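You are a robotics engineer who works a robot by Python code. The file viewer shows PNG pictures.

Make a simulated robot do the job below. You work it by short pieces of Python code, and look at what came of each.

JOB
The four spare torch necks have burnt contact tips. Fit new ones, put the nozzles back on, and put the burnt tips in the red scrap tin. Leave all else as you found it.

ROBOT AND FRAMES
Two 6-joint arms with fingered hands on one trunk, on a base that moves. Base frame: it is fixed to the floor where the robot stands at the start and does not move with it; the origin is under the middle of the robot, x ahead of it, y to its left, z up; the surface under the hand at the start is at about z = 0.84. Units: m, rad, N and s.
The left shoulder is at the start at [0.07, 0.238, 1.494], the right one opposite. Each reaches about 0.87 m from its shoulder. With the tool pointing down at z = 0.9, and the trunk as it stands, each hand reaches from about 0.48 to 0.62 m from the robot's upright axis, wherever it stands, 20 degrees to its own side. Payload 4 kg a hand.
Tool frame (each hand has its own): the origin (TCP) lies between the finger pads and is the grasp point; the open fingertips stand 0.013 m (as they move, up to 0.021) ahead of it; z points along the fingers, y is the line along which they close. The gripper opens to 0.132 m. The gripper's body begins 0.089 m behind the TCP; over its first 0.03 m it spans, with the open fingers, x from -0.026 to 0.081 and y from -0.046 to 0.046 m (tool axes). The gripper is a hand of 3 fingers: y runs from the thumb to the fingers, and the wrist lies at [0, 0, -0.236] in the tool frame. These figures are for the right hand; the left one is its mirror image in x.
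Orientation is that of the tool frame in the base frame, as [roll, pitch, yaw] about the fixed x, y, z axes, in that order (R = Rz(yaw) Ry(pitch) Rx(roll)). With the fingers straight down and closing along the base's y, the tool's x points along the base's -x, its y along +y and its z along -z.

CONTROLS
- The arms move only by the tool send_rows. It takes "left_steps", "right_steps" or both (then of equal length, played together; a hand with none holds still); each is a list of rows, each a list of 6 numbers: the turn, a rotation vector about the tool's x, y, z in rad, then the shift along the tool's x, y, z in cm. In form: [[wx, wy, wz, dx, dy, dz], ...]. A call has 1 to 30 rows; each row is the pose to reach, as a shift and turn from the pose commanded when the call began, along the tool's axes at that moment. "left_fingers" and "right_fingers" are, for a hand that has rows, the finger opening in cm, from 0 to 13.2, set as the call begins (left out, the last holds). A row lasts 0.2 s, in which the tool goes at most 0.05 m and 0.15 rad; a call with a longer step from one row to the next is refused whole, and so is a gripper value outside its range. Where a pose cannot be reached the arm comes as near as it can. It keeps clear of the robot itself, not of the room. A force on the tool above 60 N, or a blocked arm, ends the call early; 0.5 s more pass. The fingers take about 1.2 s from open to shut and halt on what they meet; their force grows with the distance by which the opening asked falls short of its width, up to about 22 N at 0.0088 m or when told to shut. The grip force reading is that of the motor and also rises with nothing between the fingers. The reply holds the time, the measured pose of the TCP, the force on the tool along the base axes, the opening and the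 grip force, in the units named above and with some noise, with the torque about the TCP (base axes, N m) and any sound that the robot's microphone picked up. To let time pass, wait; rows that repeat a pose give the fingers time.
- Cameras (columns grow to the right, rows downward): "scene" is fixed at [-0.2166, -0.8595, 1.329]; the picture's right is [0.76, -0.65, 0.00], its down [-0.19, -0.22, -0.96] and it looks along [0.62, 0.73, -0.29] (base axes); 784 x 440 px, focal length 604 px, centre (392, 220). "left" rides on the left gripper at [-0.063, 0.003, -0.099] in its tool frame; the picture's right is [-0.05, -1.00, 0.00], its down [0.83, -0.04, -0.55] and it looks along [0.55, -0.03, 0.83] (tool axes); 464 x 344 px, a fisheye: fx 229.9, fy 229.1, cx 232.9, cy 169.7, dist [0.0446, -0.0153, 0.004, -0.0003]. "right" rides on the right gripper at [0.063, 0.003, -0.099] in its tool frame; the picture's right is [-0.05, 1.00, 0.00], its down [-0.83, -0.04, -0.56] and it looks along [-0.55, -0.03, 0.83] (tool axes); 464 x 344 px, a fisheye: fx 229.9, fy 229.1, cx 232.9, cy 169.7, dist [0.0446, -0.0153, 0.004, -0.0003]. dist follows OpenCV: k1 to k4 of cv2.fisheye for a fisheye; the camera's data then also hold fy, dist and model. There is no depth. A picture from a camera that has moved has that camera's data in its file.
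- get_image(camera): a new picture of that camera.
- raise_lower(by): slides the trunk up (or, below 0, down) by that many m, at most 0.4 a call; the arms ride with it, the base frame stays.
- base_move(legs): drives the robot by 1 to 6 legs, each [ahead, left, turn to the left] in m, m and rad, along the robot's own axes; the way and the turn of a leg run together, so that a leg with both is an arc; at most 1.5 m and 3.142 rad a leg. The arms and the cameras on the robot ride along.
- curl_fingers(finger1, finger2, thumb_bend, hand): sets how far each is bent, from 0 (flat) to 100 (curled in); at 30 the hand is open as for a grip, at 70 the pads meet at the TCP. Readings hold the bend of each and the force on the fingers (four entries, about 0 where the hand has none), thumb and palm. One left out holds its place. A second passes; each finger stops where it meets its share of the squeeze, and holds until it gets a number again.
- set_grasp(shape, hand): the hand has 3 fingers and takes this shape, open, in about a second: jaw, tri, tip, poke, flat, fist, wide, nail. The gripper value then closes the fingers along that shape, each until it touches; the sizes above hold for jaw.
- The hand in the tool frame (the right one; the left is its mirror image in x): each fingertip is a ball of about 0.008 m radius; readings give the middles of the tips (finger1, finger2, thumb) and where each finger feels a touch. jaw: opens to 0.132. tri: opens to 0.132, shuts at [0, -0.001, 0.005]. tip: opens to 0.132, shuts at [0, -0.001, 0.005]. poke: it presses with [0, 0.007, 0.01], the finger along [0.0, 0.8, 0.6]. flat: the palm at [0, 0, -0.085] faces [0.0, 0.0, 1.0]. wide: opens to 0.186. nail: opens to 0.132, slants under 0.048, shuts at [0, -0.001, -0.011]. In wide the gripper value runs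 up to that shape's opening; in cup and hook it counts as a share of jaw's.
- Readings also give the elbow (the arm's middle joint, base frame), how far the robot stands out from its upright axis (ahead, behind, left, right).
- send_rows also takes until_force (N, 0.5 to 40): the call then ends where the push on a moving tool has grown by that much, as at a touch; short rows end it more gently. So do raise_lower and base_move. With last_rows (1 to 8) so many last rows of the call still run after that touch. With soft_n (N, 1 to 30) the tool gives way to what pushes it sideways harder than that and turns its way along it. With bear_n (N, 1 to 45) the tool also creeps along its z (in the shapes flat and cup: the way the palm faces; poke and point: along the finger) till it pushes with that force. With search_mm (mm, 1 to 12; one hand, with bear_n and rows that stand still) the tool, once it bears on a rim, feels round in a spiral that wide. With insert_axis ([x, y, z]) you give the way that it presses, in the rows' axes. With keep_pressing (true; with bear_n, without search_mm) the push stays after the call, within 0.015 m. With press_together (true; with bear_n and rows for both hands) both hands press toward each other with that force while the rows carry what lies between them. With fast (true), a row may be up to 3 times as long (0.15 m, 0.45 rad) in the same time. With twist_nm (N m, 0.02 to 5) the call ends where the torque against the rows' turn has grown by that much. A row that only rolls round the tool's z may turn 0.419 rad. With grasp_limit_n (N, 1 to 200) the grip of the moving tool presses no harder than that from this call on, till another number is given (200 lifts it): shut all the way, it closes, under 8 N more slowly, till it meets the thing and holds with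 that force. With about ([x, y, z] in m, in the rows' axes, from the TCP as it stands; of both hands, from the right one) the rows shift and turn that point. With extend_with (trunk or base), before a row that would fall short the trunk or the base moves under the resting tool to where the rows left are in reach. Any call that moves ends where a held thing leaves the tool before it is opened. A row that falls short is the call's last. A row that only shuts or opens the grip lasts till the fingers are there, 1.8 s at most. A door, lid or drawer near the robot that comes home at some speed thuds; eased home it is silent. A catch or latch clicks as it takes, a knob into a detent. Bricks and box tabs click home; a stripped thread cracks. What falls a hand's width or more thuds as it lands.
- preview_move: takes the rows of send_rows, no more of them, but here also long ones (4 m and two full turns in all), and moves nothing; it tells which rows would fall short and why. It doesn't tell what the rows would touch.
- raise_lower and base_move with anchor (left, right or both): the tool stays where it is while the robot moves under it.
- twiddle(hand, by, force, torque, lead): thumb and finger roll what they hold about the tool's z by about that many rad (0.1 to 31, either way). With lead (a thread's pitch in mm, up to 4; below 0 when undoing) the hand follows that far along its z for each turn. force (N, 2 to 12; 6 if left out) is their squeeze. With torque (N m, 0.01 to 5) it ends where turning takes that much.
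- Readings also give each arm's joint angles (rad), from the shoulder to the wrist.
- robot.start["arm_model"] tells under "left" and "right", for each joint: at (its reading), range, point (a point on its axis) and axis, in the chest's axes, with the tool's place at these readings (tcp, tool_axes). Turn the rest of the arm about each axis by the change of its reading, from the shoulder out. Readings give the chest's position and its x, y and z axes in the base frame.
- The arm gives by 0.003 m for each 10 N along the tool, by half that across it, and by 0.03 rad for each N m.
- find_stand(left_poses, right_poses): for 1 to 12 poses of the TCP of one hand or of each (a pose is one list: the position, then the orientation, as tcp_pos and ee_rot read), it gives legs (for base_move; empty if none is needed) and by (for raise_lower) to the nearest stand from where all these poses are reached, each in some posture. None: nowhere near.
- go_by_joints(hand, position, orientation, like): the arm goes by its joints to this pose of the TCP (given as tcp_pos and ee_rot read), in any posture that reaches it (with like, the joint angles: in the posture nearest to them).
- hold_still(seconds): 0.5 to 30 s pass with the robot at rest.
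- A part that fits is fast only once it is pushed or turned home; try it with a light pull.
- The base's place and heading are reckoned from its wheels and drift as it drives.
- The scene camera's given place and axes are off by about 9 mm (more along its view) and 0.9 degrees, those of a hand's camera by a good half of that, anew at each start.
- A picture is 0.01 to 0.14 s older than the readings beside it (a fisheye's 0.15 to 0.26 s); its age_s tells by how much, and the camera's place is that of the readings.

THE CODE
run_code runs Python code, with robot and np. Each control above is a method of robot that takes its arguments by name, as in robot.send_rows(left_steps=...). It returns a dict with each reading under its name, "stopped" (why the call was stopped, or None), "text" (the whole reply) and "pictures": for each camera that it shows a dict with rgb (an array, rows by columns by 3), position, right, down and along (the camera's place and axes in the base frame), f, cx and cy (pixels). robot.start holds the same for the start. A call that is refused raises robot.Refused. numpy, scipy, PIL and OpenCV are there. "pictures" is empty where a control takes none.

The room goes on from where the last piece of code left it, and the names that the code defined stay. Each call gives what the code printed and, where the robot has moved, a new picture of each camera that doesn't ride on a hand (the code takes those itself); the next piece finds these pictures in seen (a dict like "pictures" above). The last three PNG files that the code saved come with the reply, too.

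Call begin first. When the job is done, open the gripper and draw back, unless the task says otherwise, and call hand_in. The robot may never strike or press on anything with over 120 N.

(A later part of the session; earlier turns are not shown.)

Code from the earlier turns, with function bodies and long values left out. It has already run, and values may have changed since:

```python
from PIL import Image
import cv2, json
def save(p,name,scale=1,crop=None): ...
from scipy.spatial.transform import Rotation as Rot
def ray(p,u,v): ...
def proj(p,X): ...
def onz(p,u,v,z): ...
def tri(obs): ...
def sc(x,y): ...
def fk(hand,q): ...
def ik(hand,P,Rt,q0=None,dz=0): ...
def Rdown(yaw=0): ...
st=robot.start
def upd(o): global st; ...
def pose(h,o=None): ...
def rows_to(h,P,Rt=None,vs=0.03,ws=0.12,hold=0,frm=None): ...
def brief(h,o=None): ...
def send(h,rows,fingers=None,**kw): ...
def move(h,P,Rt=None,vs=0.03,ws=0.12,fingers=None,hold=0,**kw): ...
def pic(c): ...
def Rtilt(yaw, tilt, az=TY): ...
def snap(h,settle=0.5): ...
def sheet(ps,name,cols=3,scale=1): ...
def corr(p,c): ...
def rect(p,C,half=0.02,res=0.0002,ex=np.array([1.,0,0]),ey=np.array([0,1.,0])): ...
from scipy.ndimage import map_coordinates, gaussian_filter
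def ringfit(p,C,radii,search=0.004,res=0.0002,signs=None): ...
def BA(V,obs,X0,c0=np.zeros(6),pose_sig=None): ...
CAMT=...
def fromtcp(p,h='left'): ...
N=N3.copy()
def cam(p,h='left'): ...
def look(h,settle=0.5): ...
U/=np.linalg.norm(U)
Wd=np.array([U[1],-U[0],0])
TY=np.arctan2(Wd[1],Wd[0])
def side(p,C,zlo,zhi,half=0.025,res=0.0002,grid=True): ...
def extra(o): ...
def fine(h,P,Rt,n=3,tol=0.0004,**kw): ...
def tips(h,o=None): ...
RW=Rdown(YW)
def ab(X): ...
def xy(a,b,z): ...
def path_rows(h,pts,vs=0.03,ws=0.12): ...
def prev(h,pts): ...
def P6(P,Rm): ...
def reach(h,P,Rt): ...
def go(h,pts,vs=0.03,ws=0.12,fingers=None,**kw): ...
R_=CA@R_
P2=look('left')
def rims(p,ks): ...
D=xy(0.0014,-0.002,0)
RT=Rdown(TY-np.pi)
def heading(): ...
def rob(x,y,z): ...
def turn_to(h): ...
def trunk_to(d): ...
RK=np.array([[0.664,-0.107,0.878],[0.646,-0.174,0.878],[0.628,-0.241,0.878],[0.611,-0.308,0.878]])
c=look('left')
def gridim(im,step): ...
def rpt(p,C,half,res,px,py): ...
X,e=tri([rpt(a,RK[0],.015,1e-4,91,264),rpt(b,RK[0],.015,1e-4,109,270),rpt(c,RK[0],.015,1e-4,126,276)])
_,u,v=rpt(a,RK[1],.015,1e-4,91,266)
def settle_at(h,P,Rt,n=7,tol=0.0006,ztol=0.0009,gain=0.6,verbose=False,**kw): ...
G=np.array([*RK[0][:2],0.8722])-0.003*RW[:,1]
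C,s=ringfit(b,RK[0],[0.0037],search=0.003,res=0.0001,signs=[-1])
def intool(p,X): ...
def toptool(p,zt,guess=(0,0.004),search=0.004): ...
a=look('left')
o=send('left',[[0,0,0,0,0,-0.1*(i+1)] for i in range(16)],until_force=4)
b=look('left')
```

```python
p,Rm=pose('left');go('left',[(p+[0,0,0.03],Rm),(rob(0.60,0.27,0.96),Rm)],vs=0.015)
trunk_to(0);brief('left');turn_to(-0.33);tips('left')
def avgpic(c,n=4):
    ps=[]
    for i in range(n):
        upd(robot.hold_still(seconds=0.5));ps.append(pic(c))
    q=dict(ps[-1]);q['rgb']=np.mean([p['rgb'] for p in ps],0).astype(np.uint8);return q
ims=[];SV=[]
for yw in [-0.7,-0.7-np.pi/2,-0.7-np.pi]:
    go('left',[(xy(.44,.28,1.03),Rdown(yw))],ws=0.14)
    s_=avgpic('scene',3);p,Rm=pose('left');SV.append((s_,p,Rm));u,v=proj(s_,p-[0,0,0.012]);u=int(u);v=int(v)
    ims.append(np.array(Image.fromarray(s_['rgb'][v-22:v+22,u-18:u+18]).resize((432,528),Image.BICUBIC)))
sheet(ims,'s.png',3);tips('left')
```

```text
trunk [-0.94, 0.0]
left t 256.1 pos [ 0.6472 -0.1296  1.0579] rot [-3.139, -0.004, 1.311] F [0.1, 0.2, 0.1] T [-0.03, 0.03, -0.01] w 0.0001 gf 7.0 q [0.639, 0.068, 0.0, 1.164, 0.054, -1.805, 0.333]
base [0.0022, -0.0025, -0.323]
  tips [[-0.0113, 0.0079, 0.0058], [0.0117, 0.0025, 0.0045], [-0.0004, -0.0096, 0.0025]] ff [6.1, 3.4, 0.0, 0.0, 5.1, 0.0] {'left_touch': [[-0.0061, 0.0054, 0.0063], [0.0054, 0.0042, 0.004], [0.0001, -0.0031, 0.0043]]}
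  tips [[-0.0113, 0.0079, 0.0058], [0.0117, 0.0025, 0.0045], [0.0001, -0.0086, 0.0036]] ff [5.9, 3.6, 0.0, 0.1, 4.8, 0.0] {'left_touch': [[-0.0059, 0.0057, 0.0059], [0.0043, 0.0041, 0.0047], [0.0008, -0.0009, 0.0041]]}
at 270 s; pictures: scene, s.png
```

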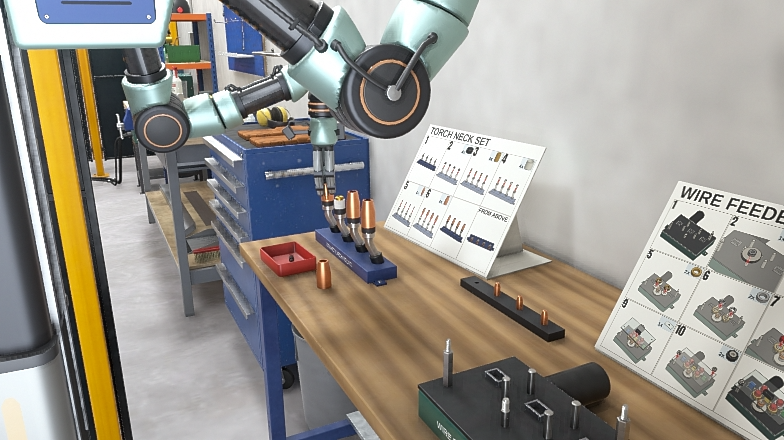

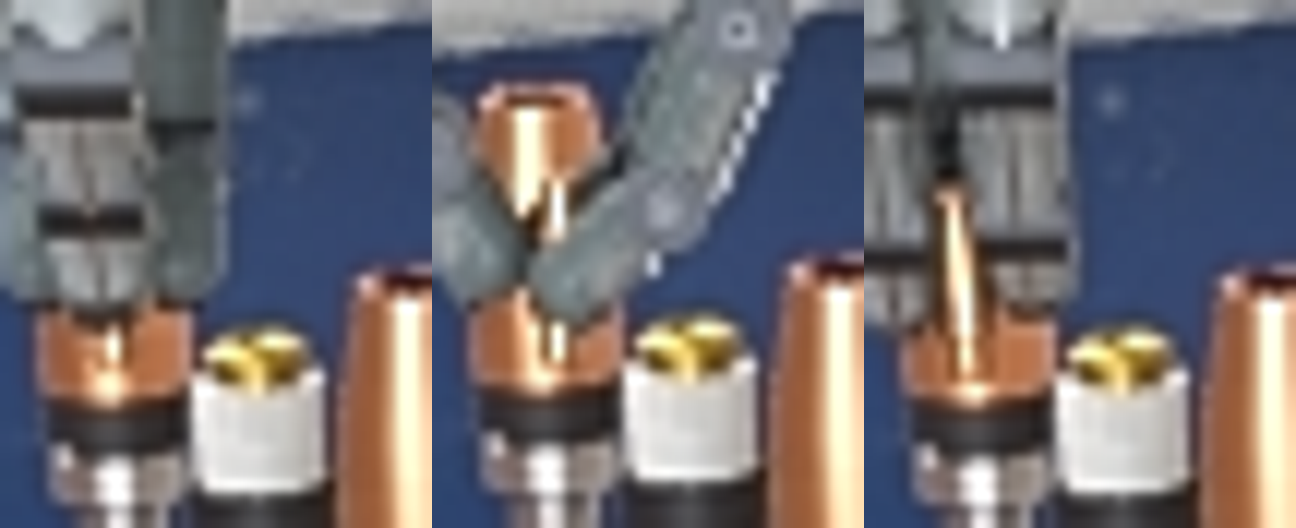

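```python
def Rrob(Rm): return Rot.from_euler('z',heading()).as_matrix()@Rm
def Rright(az,dip):
    z=np.array([np.cos(az)*np.cos(dip),np.sin(az)*np.cos(dip),-np.sin(dip)])
    x=np.array([0,0,-1.]);x=x-z*(x@z);x/=np.linalg.norm(x);return np.array([x,np.cross(z,x),z]).T
for P,az,dip in [([0.58,0.04,1.14],1.3,0.2),([0.58,0.04,1.14],1.1,0.3),([0.57,0.06,1.13],1.2,0.3),([0.55,0.06,1.13],1.1,0.3)]:
    Rr=Rright(az,dip);q,e=ik('right',P,Rr,[0.3,0,0,1.5,-1.3,-1.2,0]);c_=np.array(P)+Rr@CAMT['right'][0]
    d=np.array([0.63,0.17,1.06])-c_
    print(q,round(e,4),'cam',c_,'dist',np.linalg.norm(d),'dir in cam',(Rr@CAMT['right'][1]).T@d/np.linalg.norm(d),reach('right',rob(*P),Rrob(Rr))[1][:200])
print(reach('left',rob(0.63,0.17,1.075),RW)[0])
```

```text
[ 0.332  -0.1238  0.      1.2781 -1.9095  1.2795  0.1049] 0.0 cam [ 0.5478 -0.0647  1.0979] dist 0.25159638151566266 dir in cam [-0.0613 -0.5114  0.8572] every row is in reach
right fingertips at the last pose, as now bent (base frame): [[0.506, -0.106, 1.127], [0.509, -0.102, 1.15], [0.63, -0.188, 1.139]]
[ 0.1989 -0.2091  0.      1.516  -2.1765  1.1641  0.3028] 0.0 cam [ 0.526  -0.0595  1.1091] dist 0.25672445148878875 dir in cam [ 0.0512 -0.465   0.8838] right hand would fall short: row 1 (row 1: the arm would meet the robot's body; short by 0.071 m and 0.157 rad; the last pose is in reach with the trunk moved by -0.4 m; with extend_with the robot loo
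[ 0.2345 -0.2232  0.      1.4327 -2.1489  1.2218  0.2253] 0.0 cam [ 0.5262 -0.0444  1.0991] dist 0.24140840173067138 dir in cam [-0.0706 -0.4328  0.8987] right hand would fall short: row 1 (row 1: the arm would meet the robot's body; short by 0.089 m and 0.209 rad; the last pose is in reach with the trunk moved by -0.4 m; with extend_with the robot loo
[ 0.1013 -0.2829  0.      1.5877 -2.237   1.1684  0.2682] 0.0 cam [ 0.496  -0.0395  1.0991] dist 0.25176647465197177 dir in cam [-0.0883 -0.4255  0.9006] right hand would fall short: row 1 (row 1: the arm would meet the robot's body; short by 0.187 m and 0.401 rad; the last pose is in reach with the trunk moved by -0.5 m; with extend_with the robot loo
True
at 270 s; pictures: scene
```

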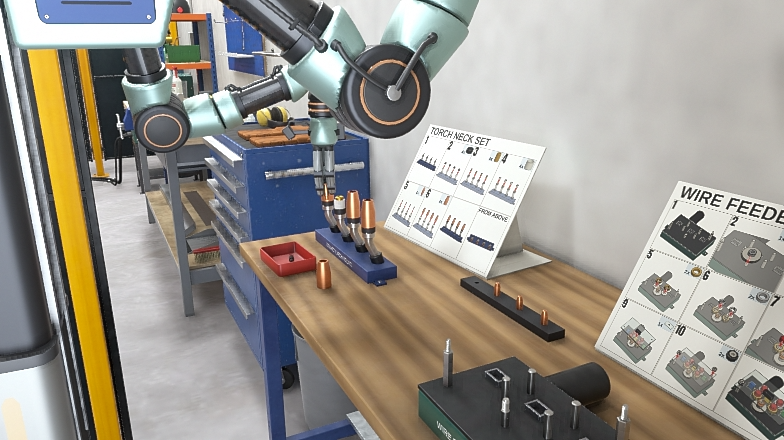

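```python
RHOME=(np.array([0.7209,-0.2572,1.5634]),R_.copy())
RINS=(np.array([0.585,0.02,1.15]),Rright(1.3,0.2))
go('right',[(rob(0.64,-0.08,1.33),Rrob(Rright(0.8,0.1))),(rob(*RINS[0]),Rrob(RINS[1]))],ws=0.13);brief('right')
LINS=np.array([0.63,0.165,1.08])
go('left',[(xy(.44,.28,1.06),Rdown(-2.6)),(rob(0.60,0.24,1.07),RW)],ws=0.14)
go('left',[(rob(*LINS),Rrob(Rdown(-np.pi)))],ws=0.14);brief('left')
a=look('right');save(a,'v.png',2.5)
```

```text
right t 274.4 pos [ 0.5651 -0.1702  1.1496] rot [3.136, 1.372, -2.172] F [0.1, -0.1, -0.3] T [-0.01, 0.02, -0.01] w 0.132 gf 0.0 q [0.354, -0.075, 0.0, 1.292, 1.274, -1.3, -3.007]
left t 281.2 pos [ 0.6532 -0.0453  1.0809] rot [3.138, -0.008, -0.322] F [0.4, 0.0, -0.8] T [0.01, 0.02, -0.04] w 0.0001 gf 7.2 q [0.77, -0.138, 0.0, 0.998, -0.098, -1.761, -1.492]
at 282 s; pictures: scene, v.png
```

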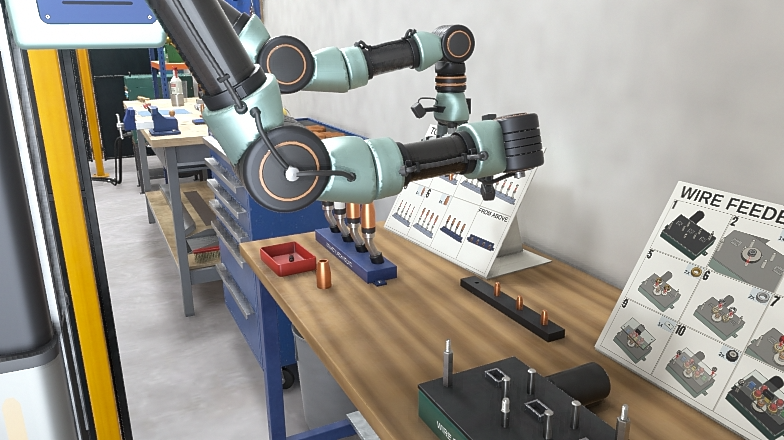

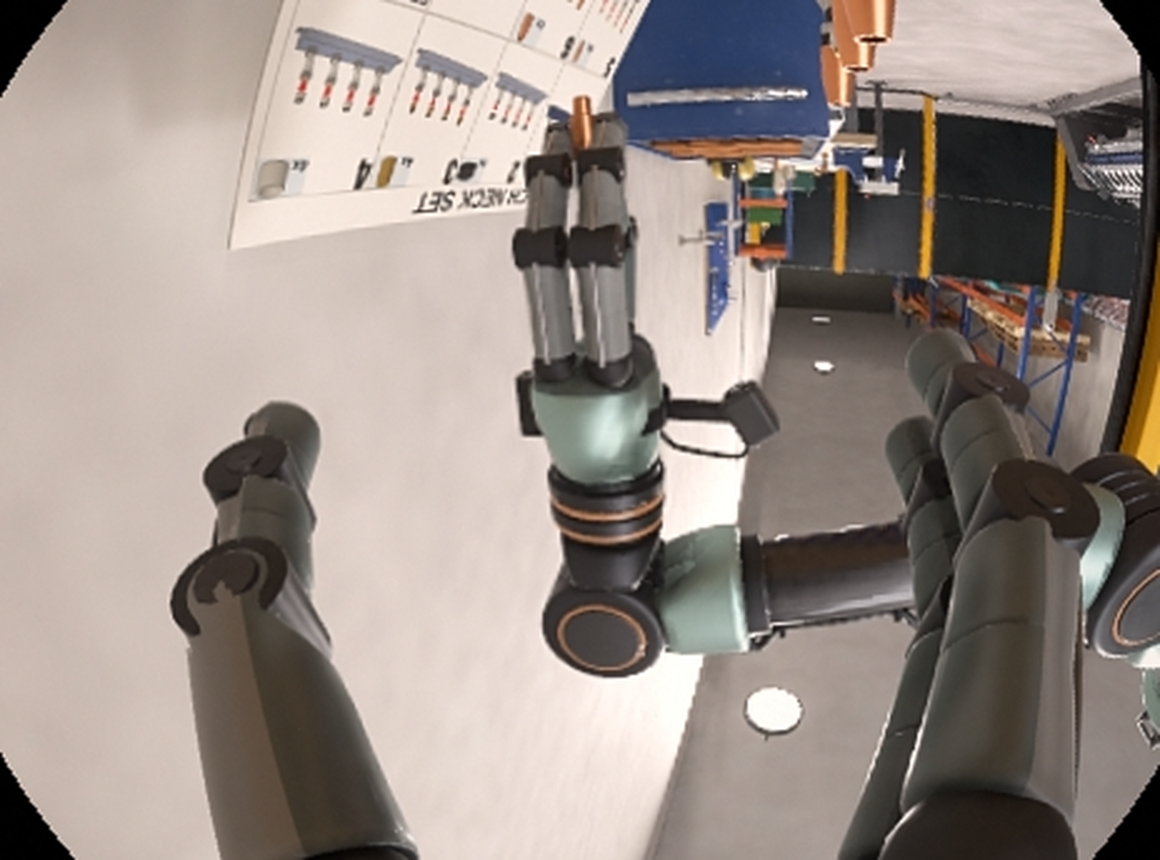

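```python
def inspect(yaws=(-3.44,-1.87,-0.30,1.27)):
    out=[]
    for yw in yaws:
        go('left',[(rob(*LINS),Rrob(Rdown(yw)))],ws=0.14)
        a=look('right');a['rgb']=np.mean([a['rgb']]+[look('right')['rgb'] for i in range(1)],0).astype(np.uint8)
        a['L']=pose('left');out.append(a)
    return out
def insp_ims(out,off=np.zeros(3)):
    ims=[]
    for a in out:
        p,Rm=a['L'];C=p+off
        im=side(a,C,p[2]-0.04,p[2]+0.02,half=0.0175,res=0.0001,grid=False)
        ims.append(gridim(im,50))
    return ims
out=inspect();sheet(insp_ims(out),'v.png',4)
for a in out: print(a['L'][0],a['L'][1][:,2])
```

```text
[ 0.6527 -0.0442  1.0807] [-0.0056  0.0008 -1.    ]
[ 0.6507 -0.0458  1.078 ] [ 0.0044  0.0017 -1.    ]
[ 0.6513 -0.0464  1.0802] [-0.0003 -0.0005 -1.    ]
[ 0.6525 -0.0456  1.079 ] [-0.002  -0.0035 -1.    ]
at 296 s; pictures: scene, v.png
```

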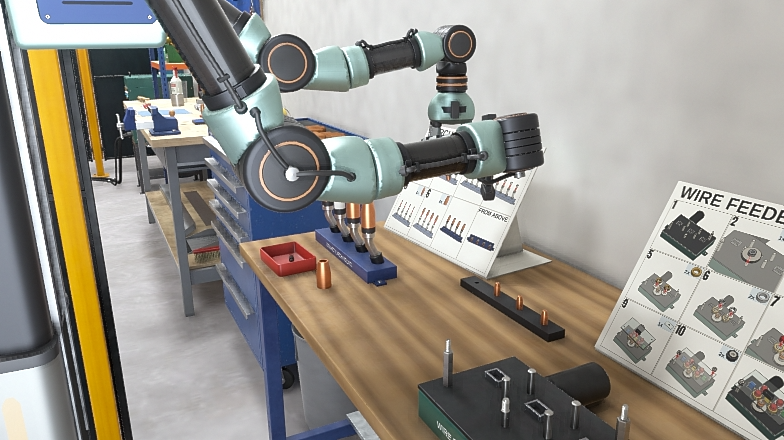

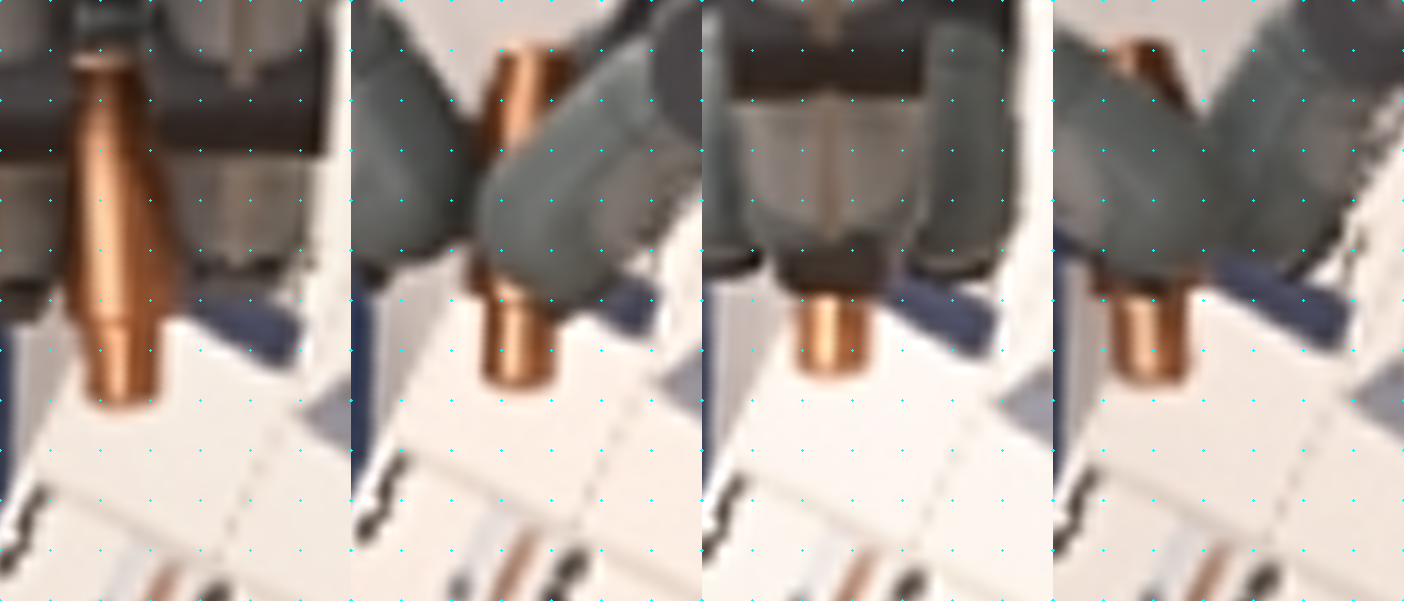

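```python
go('left',[(rob(0.60,0.26,1.07),RW)],ws=0.14)
def right_home(): go('right',[(rob(0.64,-0.08,1.33),Rrob(Rright(0.8,0.1))),(rob(*RHOME[0]),Rrob(RHOME[1]))],ws=0.13)
right_home()
H=np.array([*(N[1]+D)[:2],0.9795])
def holefit(p,H):
    C,s=ringfit(p,H,[0.0046,0.009],search=0.005,res=0.0001,signs=[1,0]);return C
ps=[]
for off in [0.055*U+[0,0,0.07],0.03*U+[0,0,0.06],-0.003*Wd+[0,0,0.06]]:
    go('left',[(H+off,RW)]);a=look('left');C=holefit(a,H);ps.append((a,C));print(ab(C-H)*1000);rims(a,[0,2])
im=cv2.resize(a['rgb'],None,fx=4,fy=4,interpolation=cv2.INTER_CUBIC)
for t in st['left_fingertips']:
    X=a['tcp']+a['Rt']@np.array(t);u,v=proj(a,X);r_=0.008/np.linalg.norm(X-a['position'])*230
    cv2.circle(im,(int(u*4+1.5),int(v*4+1.5)),int(r_*4),(0,255,0),1)
save(im[300:900,600:1300],'l.png')
sheet([gridim(rect(p,C,0.015,0.0001),50) for p,C in ps],'v.png',3,1.3)
```

```text
[0.5036 0.4431]
0 d(a,b) mm [-4.0836  2.5425] 0.6
[-1.0019 -1.2985]
0 d(a,b) mm [ 0.8619 -2.8753] 1.18
[-1.6438 -0.4336]
0 d(a,b) mm [ 0.7184 -1.155 ] 1.2
2 d(a,b) mm [-0.121  -1.8935] 1.9
at 312 s; pictures: scene, l.png, v.png
```

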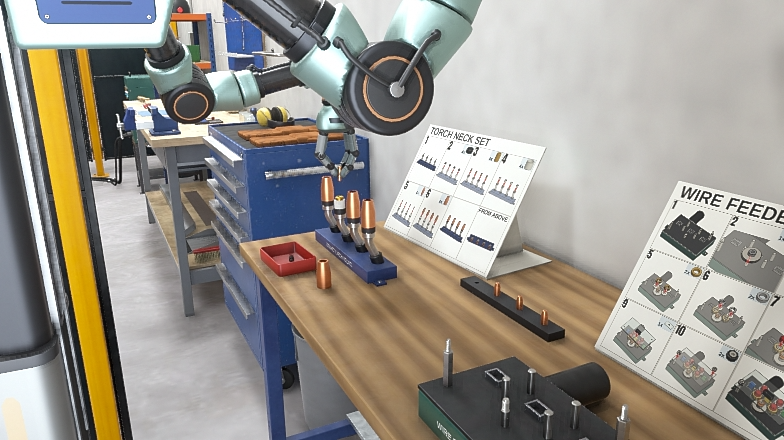

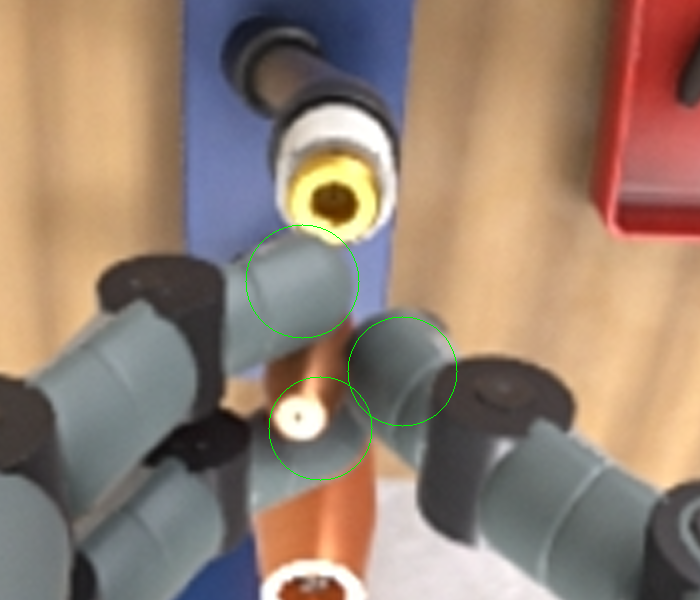

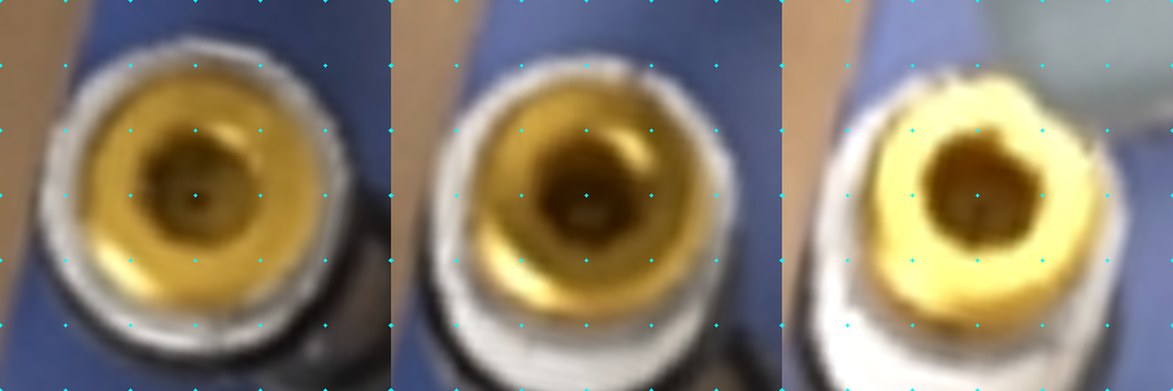

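```python
STUB=np.array([-0.0005,0.0036,0.0225])
H1=H+xy(-0.0012,-0.0005,0)
def over(Hc,dz,Rm=RW): return Hc+[0,0,dz]-Rm@STUB
settle_at('left',over(H1,0.030),RW,n=2)
a=look('left');C=holefit(a,H1);print('hole-H1',ab(C-H1)*1000,'hole in tool',intool(a,C)*1000)
move('left',over(H1,0.004),RW,vs=0.004);settle_at('left',over(H1,0.003),RW,n=3)
b=look('left')
def overlay(p,Hc,crop=(170,90,300,220),sc=5):
    im=cv2.resize(p['rgb'],None,fx=sc,fy=sc,interpolation=cv2.INTER_CUBIC);t=np.linspace(0,2*np.pi,60)
    for r_,dz in [(0.0092,-0.002),(0.012,-0.0085),(0.012,-0.0285),(0.015,-0.029),(0.015,-0.041)]:
        uv=proj(p,Hc+np.c_[r_*np.cos(t),r_*np.sin(t),dz+0*t])*sc+(sc-1)/2
        for q in uv: cv2.circle(im,(int(round(q[0])),int(round(q[1]))),1,(0,255,0),-1)
    return im[crop[1]*sc:crop[3]*sc,crop[0]*sc:crop[2]*sc]
sheet([overlay(a,C),overlay(b,H1)],'v.png',2)
```

```text
settled [-0.9  0.4  2.4] after 2
hole-H1 [ 0.8023 -1.0811] hole in tool [-1.6309  3.3821 50.1933]
settled [-1.4 -1.   0.4] after 3
at 317 s; pictures: scene, v.png
```

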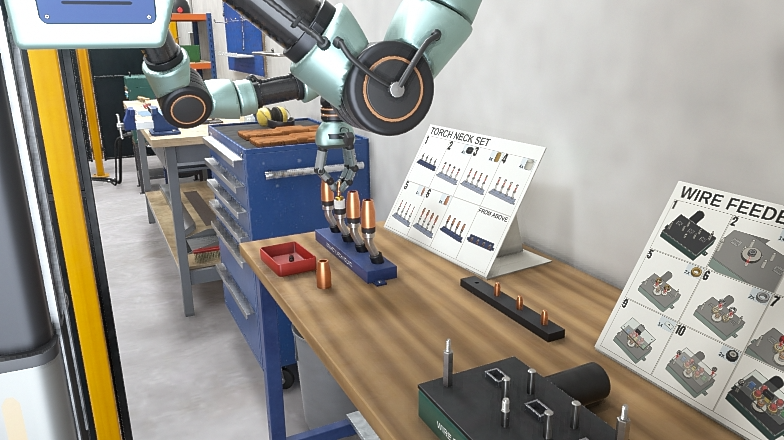

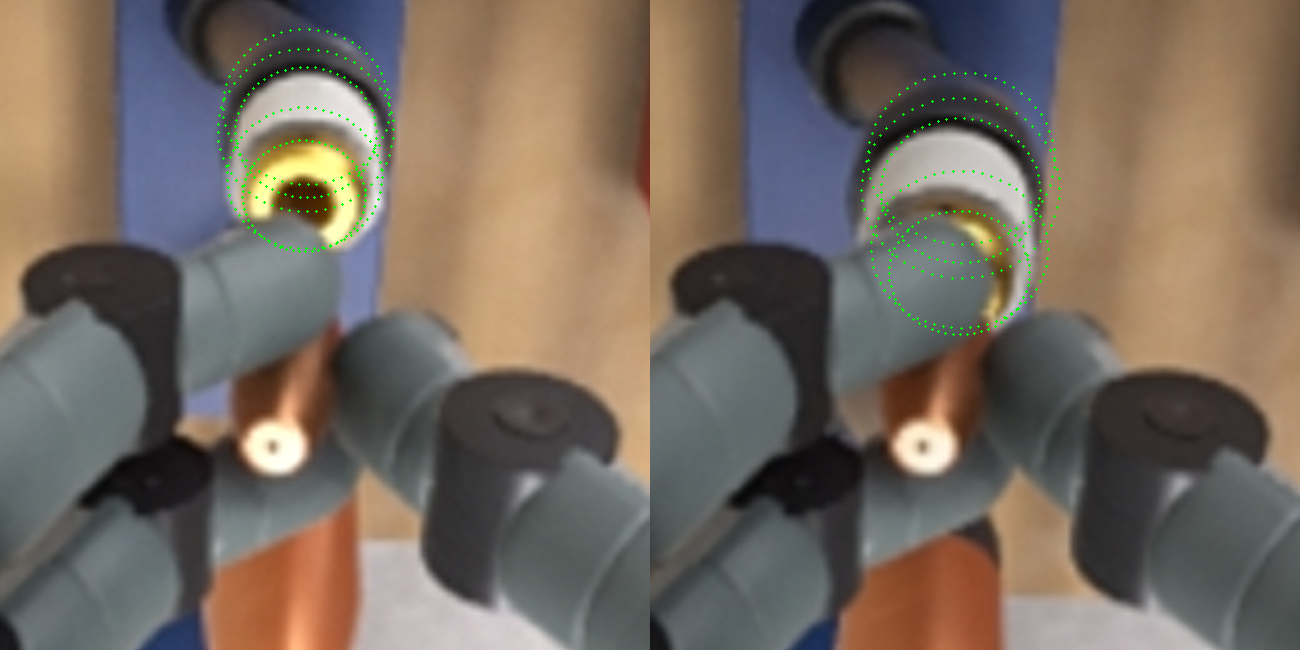

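```python
def arcfit(p,C,r,span=1.35,search=0.005,res=0.0001,sign=-1):
    half=r+search+0.003
    im=rect(p,C,half,res).astype(float);g=gaussian_filter(im.min(2),3)
    gy,gx=np.gradient(g);c0=(im.shape[0]-1)/2
    d=p['position']-C;a0=np.arctan2(-d[1],d[0])
    a=a0+np.linspace(-span,span,50);ca,sa=np.cos(a),np.sin(a)
    s=np.arange(-search/res,search/res+.1,1);DX,DY=np.meshgrid(s,s)
    X=c0+DX[...,None]+r/res*ca;Y=c0+DY[...,None]+r/res*sa
    gr=map_coordinates(gx,[Y,X],order=1)*ca+map_coordinates(gy,[Y,X],order=1)*sa
    tot=np.sqrt(np.maximum(gr*sign,0)).mean(-1);i=np.unravel_index(tot.argmax(),tot.shape)
    return np.array(C)+[DX[i]*res,-DY[i]*res,0],tot.max()
for p,Cc in ps[1:]+[(a,C)]:
    for z in [0.949,0.951]:
        A,s=arcfit(p,np.array([*Cc[:2],z]),0.012);print(z,ab(A-Cc)*1000,round(s,2),end=' | ')
    print()
A,s=arcfit(b,np.array([*H1[:2],0.950]),0.012);print(ab(A-H1)*1000,s,intool(b,np.array([*A[:2],0.9795]))*1000)
```

```text
0.949 [-0.1074  0.799 ] 3.13 | 0.951 [-0.1275  0.4835] 3.15 | 
0.949 [-0.1382  1.308 ] 3.15 | 0.951 [-0.0819  0.7024] 3.16 | 
0.949 [-0.4591  1.7405] 3.11 | 0.951 [-0.4028  1.1348] 3.13 | 
[1.8158 2.1338] 2.9878465748615493 [ 0.251   4.2864 25.0069]
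at 317 s; pictures: none, as the robot has not moved
```

```python
o=send('left',[[0,0,0,0,0.04,0.05*(i+1)] for i in range(26)],until_force=2);brief('left');tips('left')
o=upd(robot.hold_still(seconds=0.6));print(o['left_mean force'],o['left_tcp_pos'])
b=look('left');A,s=arcfit(b,np.array([*H1[:2],0.950]),0.012);print(intool(b,np.array([*A[:2],0.9795]))*1000,toptool(b,-0.012,(-0.0015,0.0045)))
save(overlay(b,np.array([*A[:2],0.9795])),'v.png');save(pic('scene'),'s.png',8,(305,160,375,240))
```

```text
STOPPED: stopped in row 25 (left hand): the force on the tool changed by as much as was asked; the commanded pose now lies on the row's line, as far along as the tool got
  >> stopped in row 25 (left hand): the force on the tool changed by as much as was asked; the commanded pose now lies on the row's line, as far along as the tool got
left t 322.4 pos [0.5869 0.2422 0.9927] rot [3.14, 0.0, 1.314] F [0.1, 0.5, -0.8] T [0.01, 0.01, 0.01] w 0.0001 gf 6.7 q [0.211, 0.483, 0.0, 1.468, 0.476, -1.684, 0.017]
  tips [[-0.0121, 0.0063, 0.0052], [0.0117, 0.0025, 0.0045], [0.0001, -0.0086, 0.0036]] ff [5.8, 5.3, 0.1, 0.0, 4.1, 0.0] {'left_touch': [[-0.0057, 0.0066, 0.0047], [0.006, 0.0059, 0.0033], [0.0005, -0.0016, 0.0027]]}
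[0.15, 0.16, 0.12] [0.5868, 0.2422, 0.9925]
[ 0.5617  3.9136 13.1062] (array([-0.002 ,  0.0057, -0.012 ]), np.float64(0.6779754402053068))
at 324 s; pictures: scene, v.png, s.png
```

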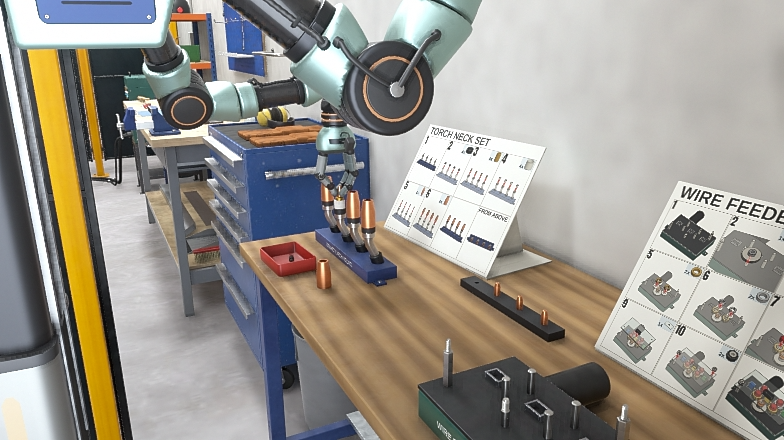

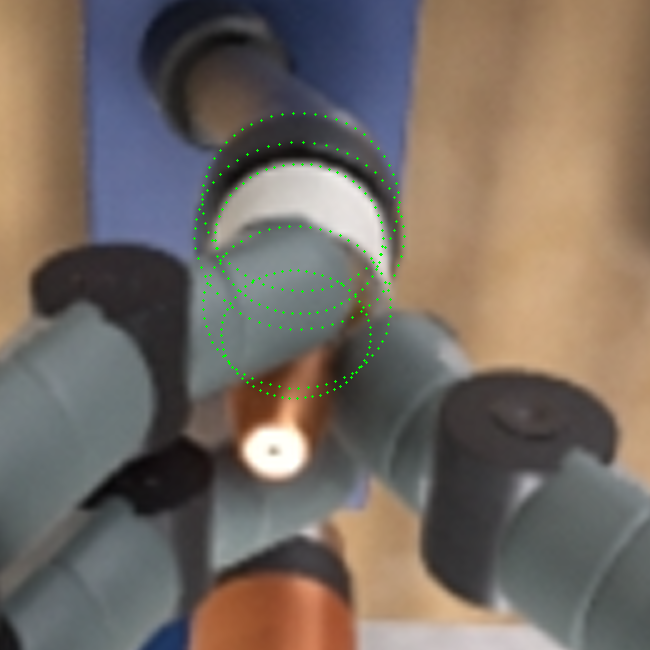

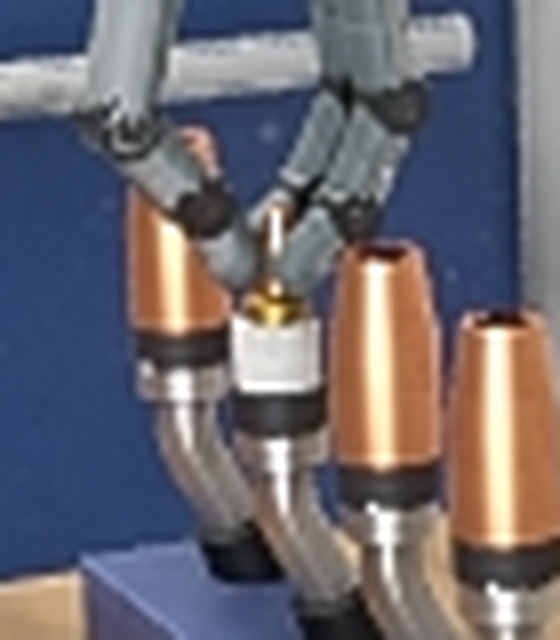

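```python
def tq(n=8):
    T=[];F=[]
    for i in range(n):
        o=upd(robot.hold_still(seconds=0.5));T.append(o['left_ft_torque']);F.append(o['left_mean force'])
    return np.mean(T,0),np.mean(F,0)
print('zero',tq(10))
for j in range(5):
    o=send('left',[[0,0,0.1*(i+1),0,0,0] for i in range(5)],about=[-0.0003,0.0042,0],bear_n=2)
    T,F=tq(8);print(j,'q7',st['left_joint angles'][6],'pos',st['left_tcp_pos'],'T',T,'F',F,st['left_finger forces'])
    if o['stopped'] or abs(T[2])>0.04: break
tips('left');b=look('left');save(b,'v.png',4,(130,80,330,280))
```

```text
zero (array([-0.005,  0.002, -0.011]), array([0.096, 0.047, 0.154]))
0 q7 -0.483 pos [0.5877, 0.244, 0.9937] T [0.0075 0.0063 0.0063] F [-0.995   1.9325  1.625 ] [5.4, 6.1, 0.0, 0.0, 5.9, 0.0]
1 q7 -0.988 pos [0.5892, 0.2451, 0.9942] T [0.0025 0.0288 0.0125] F [-0.8638  1.7925  1.0475] [6.1, 5.8, 0.0, 0.0, 6.0, 0.1]
2 q7 -1.491 pos [0.591, 0.2455, 0.993] T [0.0212 0.03   0.0075] F [-0.86    2.19    1.3137] [6.9, 5.7, 0.0, 0.0, 6.0, 0.0]
3 q7 -1.998 pos [0.5931, 0.2444, 0.9925] T [0.0187 0.02   0.0025] F [-0.2975  1.9563  0.735 ] [6.8, 5.7, 0.1, 0.0, 5.4, 0.0]
4 q7 -2.499 pos [0.5946, 0.2423, 0.9945] T [ 0.025   0.02   -0.0013] F [-0.1238  1.6875  0.5925] [7.3, 5.6, 0.1, 0.0, 5.0, 0.0]
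  tips [[-0.012, 0.0033, 0.0051], [0.0122, 0.0014, 0.0047], [0.0001, -0.0086, 0.0036]] ff [7.3, 5.6, 0.1, 0.0, 5.0, 0.0] {'left_touch': [[-0.0059, 0.0049, 0.0039], [0.0055, 0.005, 0.0009], [-0.0002, -0.0011, 0.0026]]}
at 357 s; pictures: scene, v.png
```

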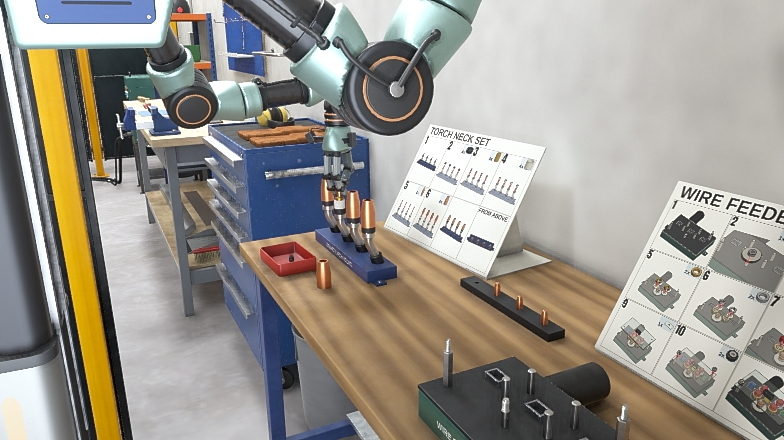

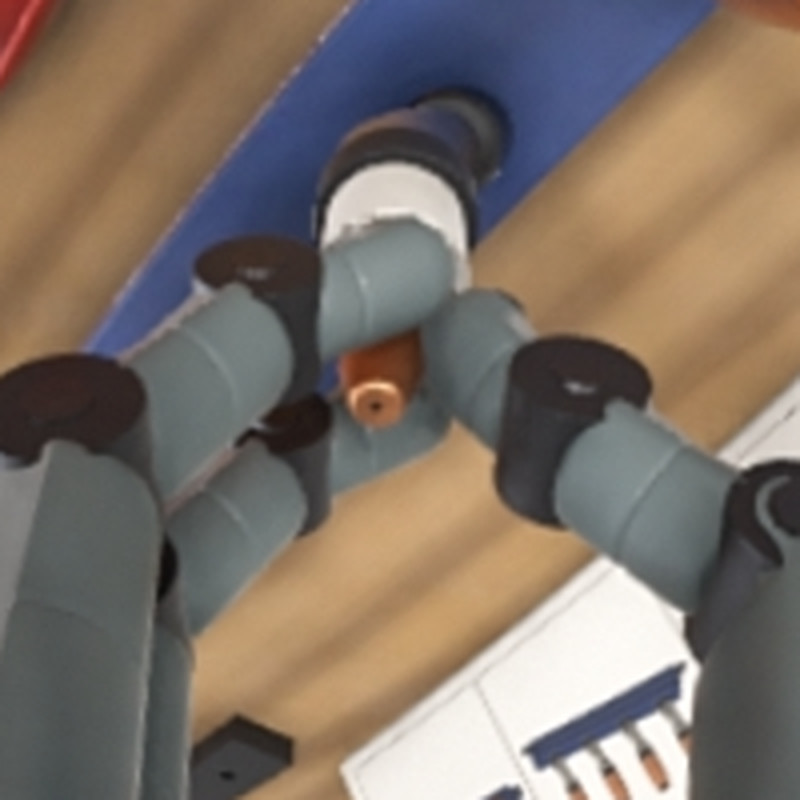

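```python
def ztop(p,H):
    # height of the tip's top, given that it is on the neck's axis
    best=None
    for z in np.arange(1.000,1.0125,0.0005):
        C,s=ringfit(p,np.array([H[0],H[1],z]),[0.0037],search=0.0012,res=0.0001,signs=[-1])
        if best is None or s>best[0]: best=(s,z,C)
    return best
for j in range(4):
    o=send('left',[[0,0,0,0,0,-0.05*(i+1)] for i in range(2)]+[[0,0,0,0,0,-0.1]]*2);print(st['left_tcp_pos'],o.get('left_mean force'),o['left_ft_force'])
    if o['left_mean force'][2]<-2: break
tips('left');b2=look('left');sheet([b['rgb'][80:280,130:330],b2['rgb'][80:280,130:330]],'v.png',2,3)
```

```text
[0.5942, 0.2422, 0.9949] [0.73, 1.65, -0.5] [1.0, 2.2, 0.0]
[0.5942, 0.2431, 0.9958] [-0.06, 1.2, -1.04] [0.3, 1.2, -1.6]
[0.5951, 0.2419, 0.9959] [0.24, 0.83, -0.6] [0.0, 2.5, -0.9]
[0.5949, 0.2415, 0.9963] [-0.12, 2.0, -1.09] [0.7, 2.0, -1.1]
  tips [[-0.012, 0.0033, 0.0051], [0.0115, 0.0033, 0.0037], [-0.0006, -0.0075, 0.0037]] ff [7.8, 5.8, 0.0, 0.0, 4.9, 0.1] {'left_touch': [[-0.0063, 0.0049, 0.0046], [0.0055, 0.0056, 0.0008], [0.0001, -0.0014, 0.0041]]}
at 361 s; pictures: scene, v.png
```

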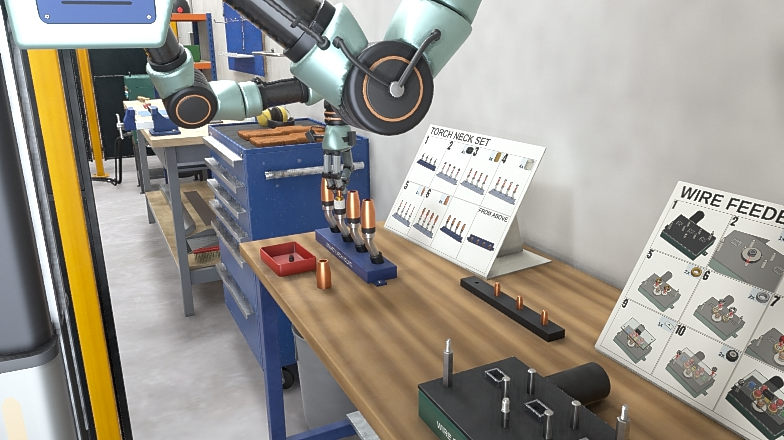

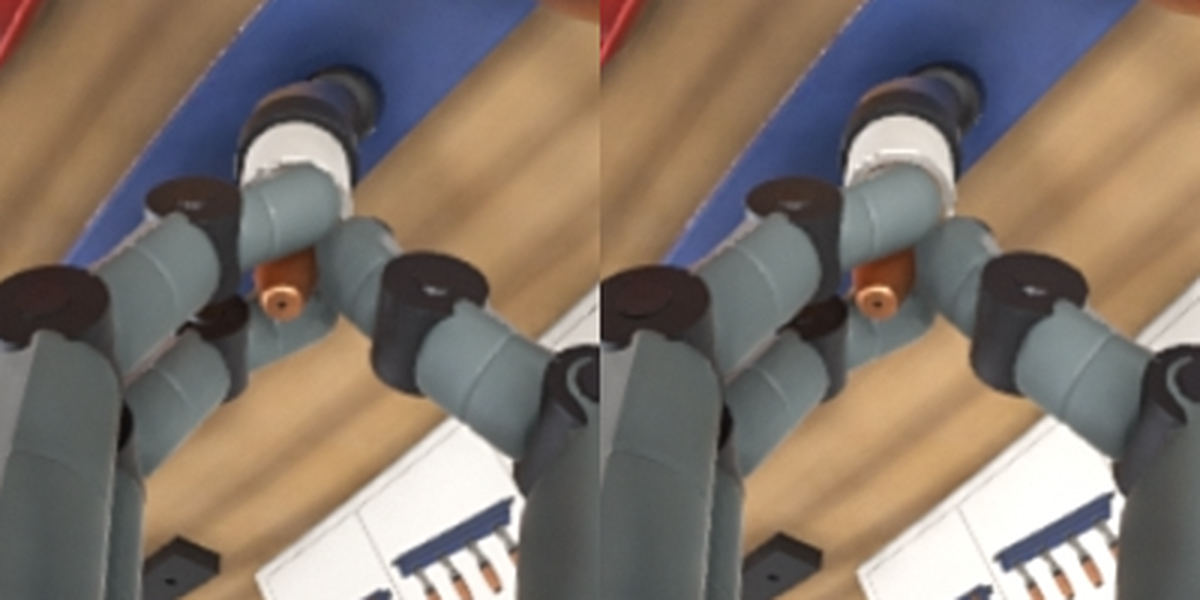

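```python
o=send('left',[[0,0,0,0,0,0.05*(i+1)] for i in range(16)],until_force=4);brief('left');tips('left')
o=send('left',[[0]*6]*6,fingers=2.0);brief('left');tips('left')
b=look('left');save(b,'v.png',4,(130,80,330,280));save(pic('scene'),'s.png',8,(305,160,375,240))
```

```text
STOPPED: stopped in row 11 (left hand): the force on the tool changed by as much as was asked; the commanded pose now lies on the row's line, as far along as the tool got
  >> stopped in row 11 (left hand): the force on the tool changed by as much as was asked; the commanded pose now lies on the row's line, as far along as the tool got
left t 364.1 pos [0.595  0.2422 0.9938] rot [-3.138, 0.002, -1.187] F [0.8, 2.0, 1.1] T [0.04, -0.01, -0.01] w 0.0001 gf 6.9 q [0.243, 0.473, 0.0, 1.426, 0.456, -1.681, -2.498]
  tips [[-0.012, 0.0039, 0.0044], [0.0115, 0.0033, 0.0037], [-0.0006, -0.0075, 0.0037]] ff [8.5, 5.5, 0.1, 0.1, 5.6, 0.0] {'left_touch': [[-0.0059, 0.0045, 0.0035], [0.0058, 0.0051, 0.0012], [-0.0004, -0.0014, 0.0036]]}
left t 366.0 pos [0.5948 0.2414 0.9934] rot [-3.138, 0.0, -1.187] F [-0.1, 0.1, -0.3] T [0.0, 0.0, 0.0] w 0.0205 gf 0.0 q [0.241, 0.473, 0.0, 1.429, 0.459, -1.679, -2.498]
  tips [[-0.0111, 0.019, 0.0055], [0.0119, 0.0176, 0.0045], [0.0003, -0.0192, 0.0033]] ff [0.0, 0.1, 0.0, 0.1, 0.0, 0.1] {}
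at 367 s; pictures: scene, v.png, s.png
```

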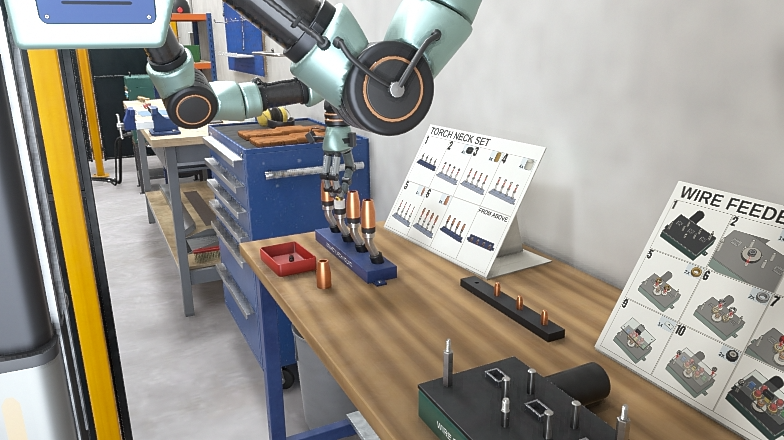

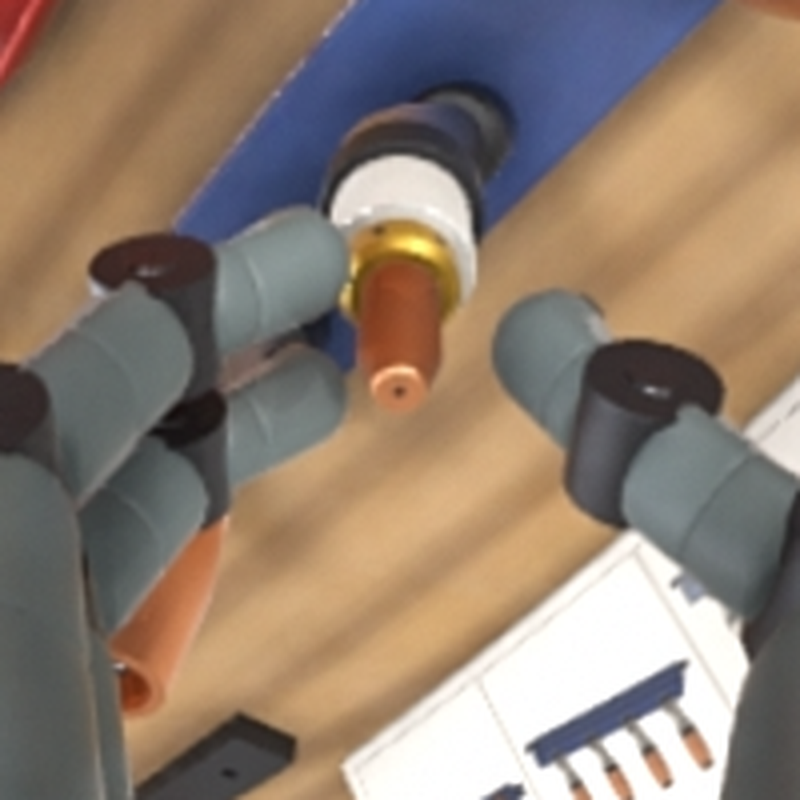

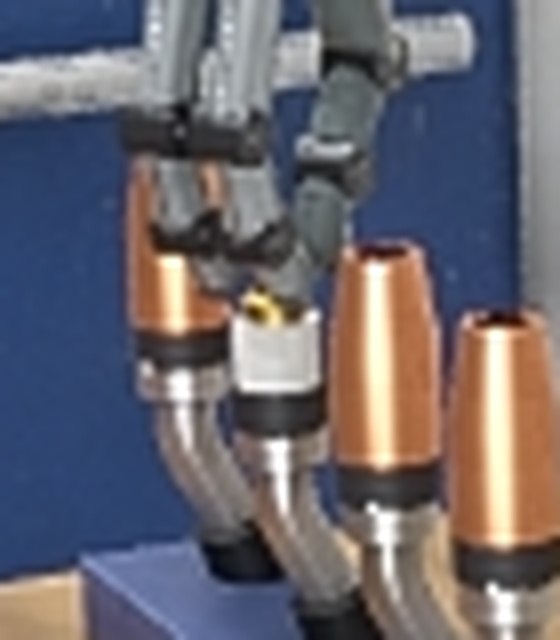

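```python
def sideview(k,w=9):
    b_=ab(N[k])[1]
    p,Rm=pose('left');go('left',[(np.array([p[0],p[1],1.05]),Rm)],vs=0.015)
    go('left',[(xy(.47,b_,1.05),Rtilt(-np.pi+TY,0.3))],fingers=w)
    go('left',[(xy(.465,b_,1.0),Rtilt(-np.pi+TY,0.8))])
    P=look('left');go('left',[(xy(.47,b_,1.05),Rtilt(-np.pi+TY,0.3))]);return P
P3=sideview(1)
sheet([side(p,N[1]+D,0.94,1.012,half=0.02,res=0.0001) for p in (P2,P3)],'v.png',2)
```

```text
at 374 s; pictures: scene, v.png
```

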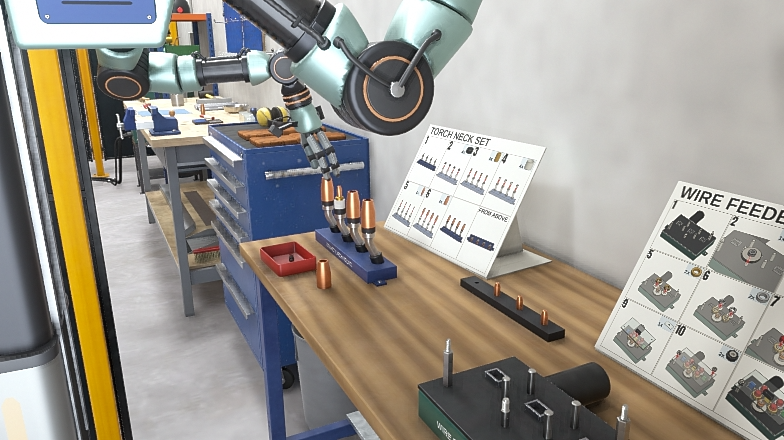

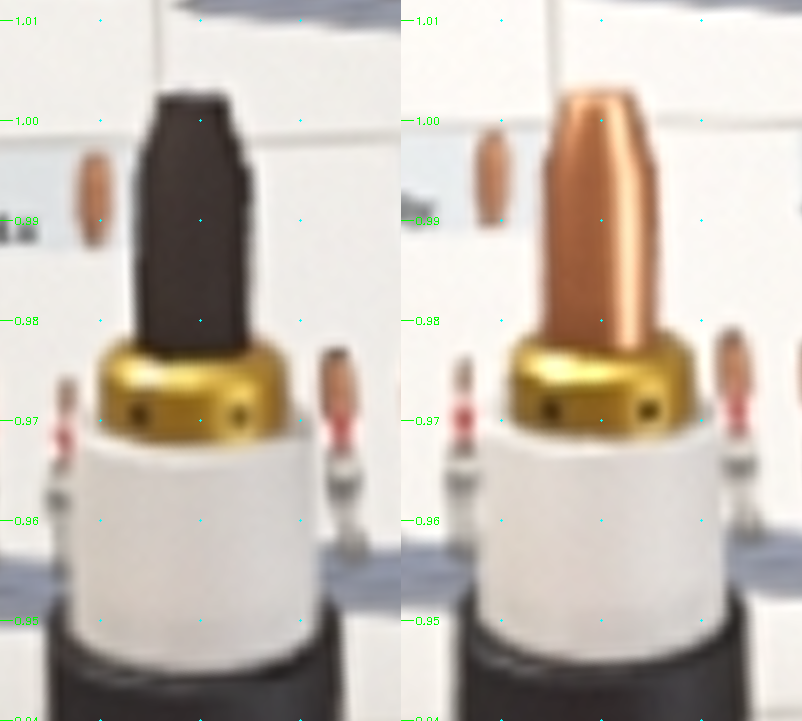

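```python
def rimfit(p,C0,search=0.004):
    return ringfit(p,C0,[0.0078,0.0108],signs=[1,0],search=search)
NC={k:N[k]+D for k in range(4)}
def grip_nozzle(C0,ztop):
    # C0: rough centre of the rim; hand is somewhere above
    go('left',[(np.array([C0[0],C0[1],ztop+0.035])-0.0015*RW[:,1],RW)],fingers=5.0)
    a=look('left');C,s=rimfit(a,np.array([C0[0],C0[1],ztop]),0.006);print('rim',ab(C-C0)*1000,round(s,2))
    G=np.array([C[0],C[1],ztop-0.0376])-0.0012*RW[:,1]
    o=move('left',G,RW,vs=0.01,until_force=4)
    if o['stopped']: raise RuntimeError('touched')
    for i in range(3):
        a=look('left');C,s=rimfit(a,np.array([C[0],C[1],ztop]),0.004);t=intool(a,C);print('rim in tool',t*1000,round(s,2))
        e=t-np.array([0,0.0012,-0.0376])
        if np.abs(e).max()<0.0013: break
        send('left',[[0,0,0,*map(float,e*100*0.8)]]*2)
    o=send('left',[[0]*6]*7,fingers=0,grasp_limit_n=200);brief('left');tips('left');print(o['left_mean force'])
    return C
def pull_nozzle():
    z0=pose('left')[0][2]
    o=send('left',[[0,0,0,0,0,-0.1*(i+1)] for i in range(14)],until_force=18);brief('left')
    if o['stopped']: raise RuntimeError('nozzle stuck')
    o=send('left',[[0,0,0,0,0,-0.4*(i+1)] for i in range(17)],until_force=8);brief('left');tips('left')
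    if o['stopped']: raise RuntimeError('nozzle caught')
upd(robot.set_grasp(shape='tri',hand='left'))
go('left',[(xy(.49,.33,1.06),RW)],fingers=5.0)
NC[2]=grip_nozzle(NC[2],1.0087)
pull_nozzle()
b=look('left');save(b,'v.png',2)
prev('left',[(xy(.42,.40,1.055),RW),(xy(.415,.50,1.04),RW),(xy(.415,.50,.855),RW)])
```

```text
rim [-0.2391 -0.2699] 1.83
rim in tool [ -2.3024   1.3975 -37.8073] 1.99
rim in tool [  0.5858   0.6172 -35.397 ] 1.93
rim in tool [ -1.9501   0.3751 -39.2076] 1.91
left t 389.2 pos [0.5665 0.1633 0.9706] rot [3.142, -0.002, 1.311] F [-2.3, -0.8, 0.2] T [-0.06, 0.03, 0.05] w 0.023 gf 22.0 q [0.216, 0.26, 0.0, 1.48, 0.255, -1.696, 0.042]
  tips [[-0.0122, 0.0181, 0.0048], [0.0119, 0.0214, 0.0053], [0.0002, -0.0192, 0.0042]] ff [7.9, 9.6, 0.1, 0.0, 19.4, 0.0] {'left_touch': [[-0.0077, 0.0142, 0.0052], [0.0089, 0.016, 0.0054], [0.0018, -0.0126, 0.0043]]}
[-0.9, -0.33, 0.03]
  >> heard: pop
left t 392.5 pos [0.5677 0.1641 0.9851] rot [3.14, -0.004, 1.309] F [-0.5, -0.3, -0.7] T [-0.01, 0.0, 0.0] w 0.0227 gf 21.3 q [0.218, 0.272, 0.0, 1.524, 0.267, -1.738, 0.051]
left t 396.3 pos [0.5673 0.1629 1.0534] rot [3.138, -0.004, 1.309] F [0.8, 0.0, 0.1] T [0.0, 0.0, 0.04] w 0.023 gf 21.8 q [0.257, 0.316, 0.0, 1.684, 0.323, -1.93, 0.101]
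  tips [[-0.0122, 0.017, 0.0036], [0.012, 0.0206, 0.0052], [-0.0001, -0.0192, 0.004]] ff [9.6, 12.2, 0.0, 0.0, 20.0, 0.0] {'left_touch': [[-0.0077, 0.0136, 0.0039], [0.0089, 0.015, 0.0041], [0.001, -0.0129, 0.0046]]}
every row is in reach
at 397 s; pictures: scene, v.png
```

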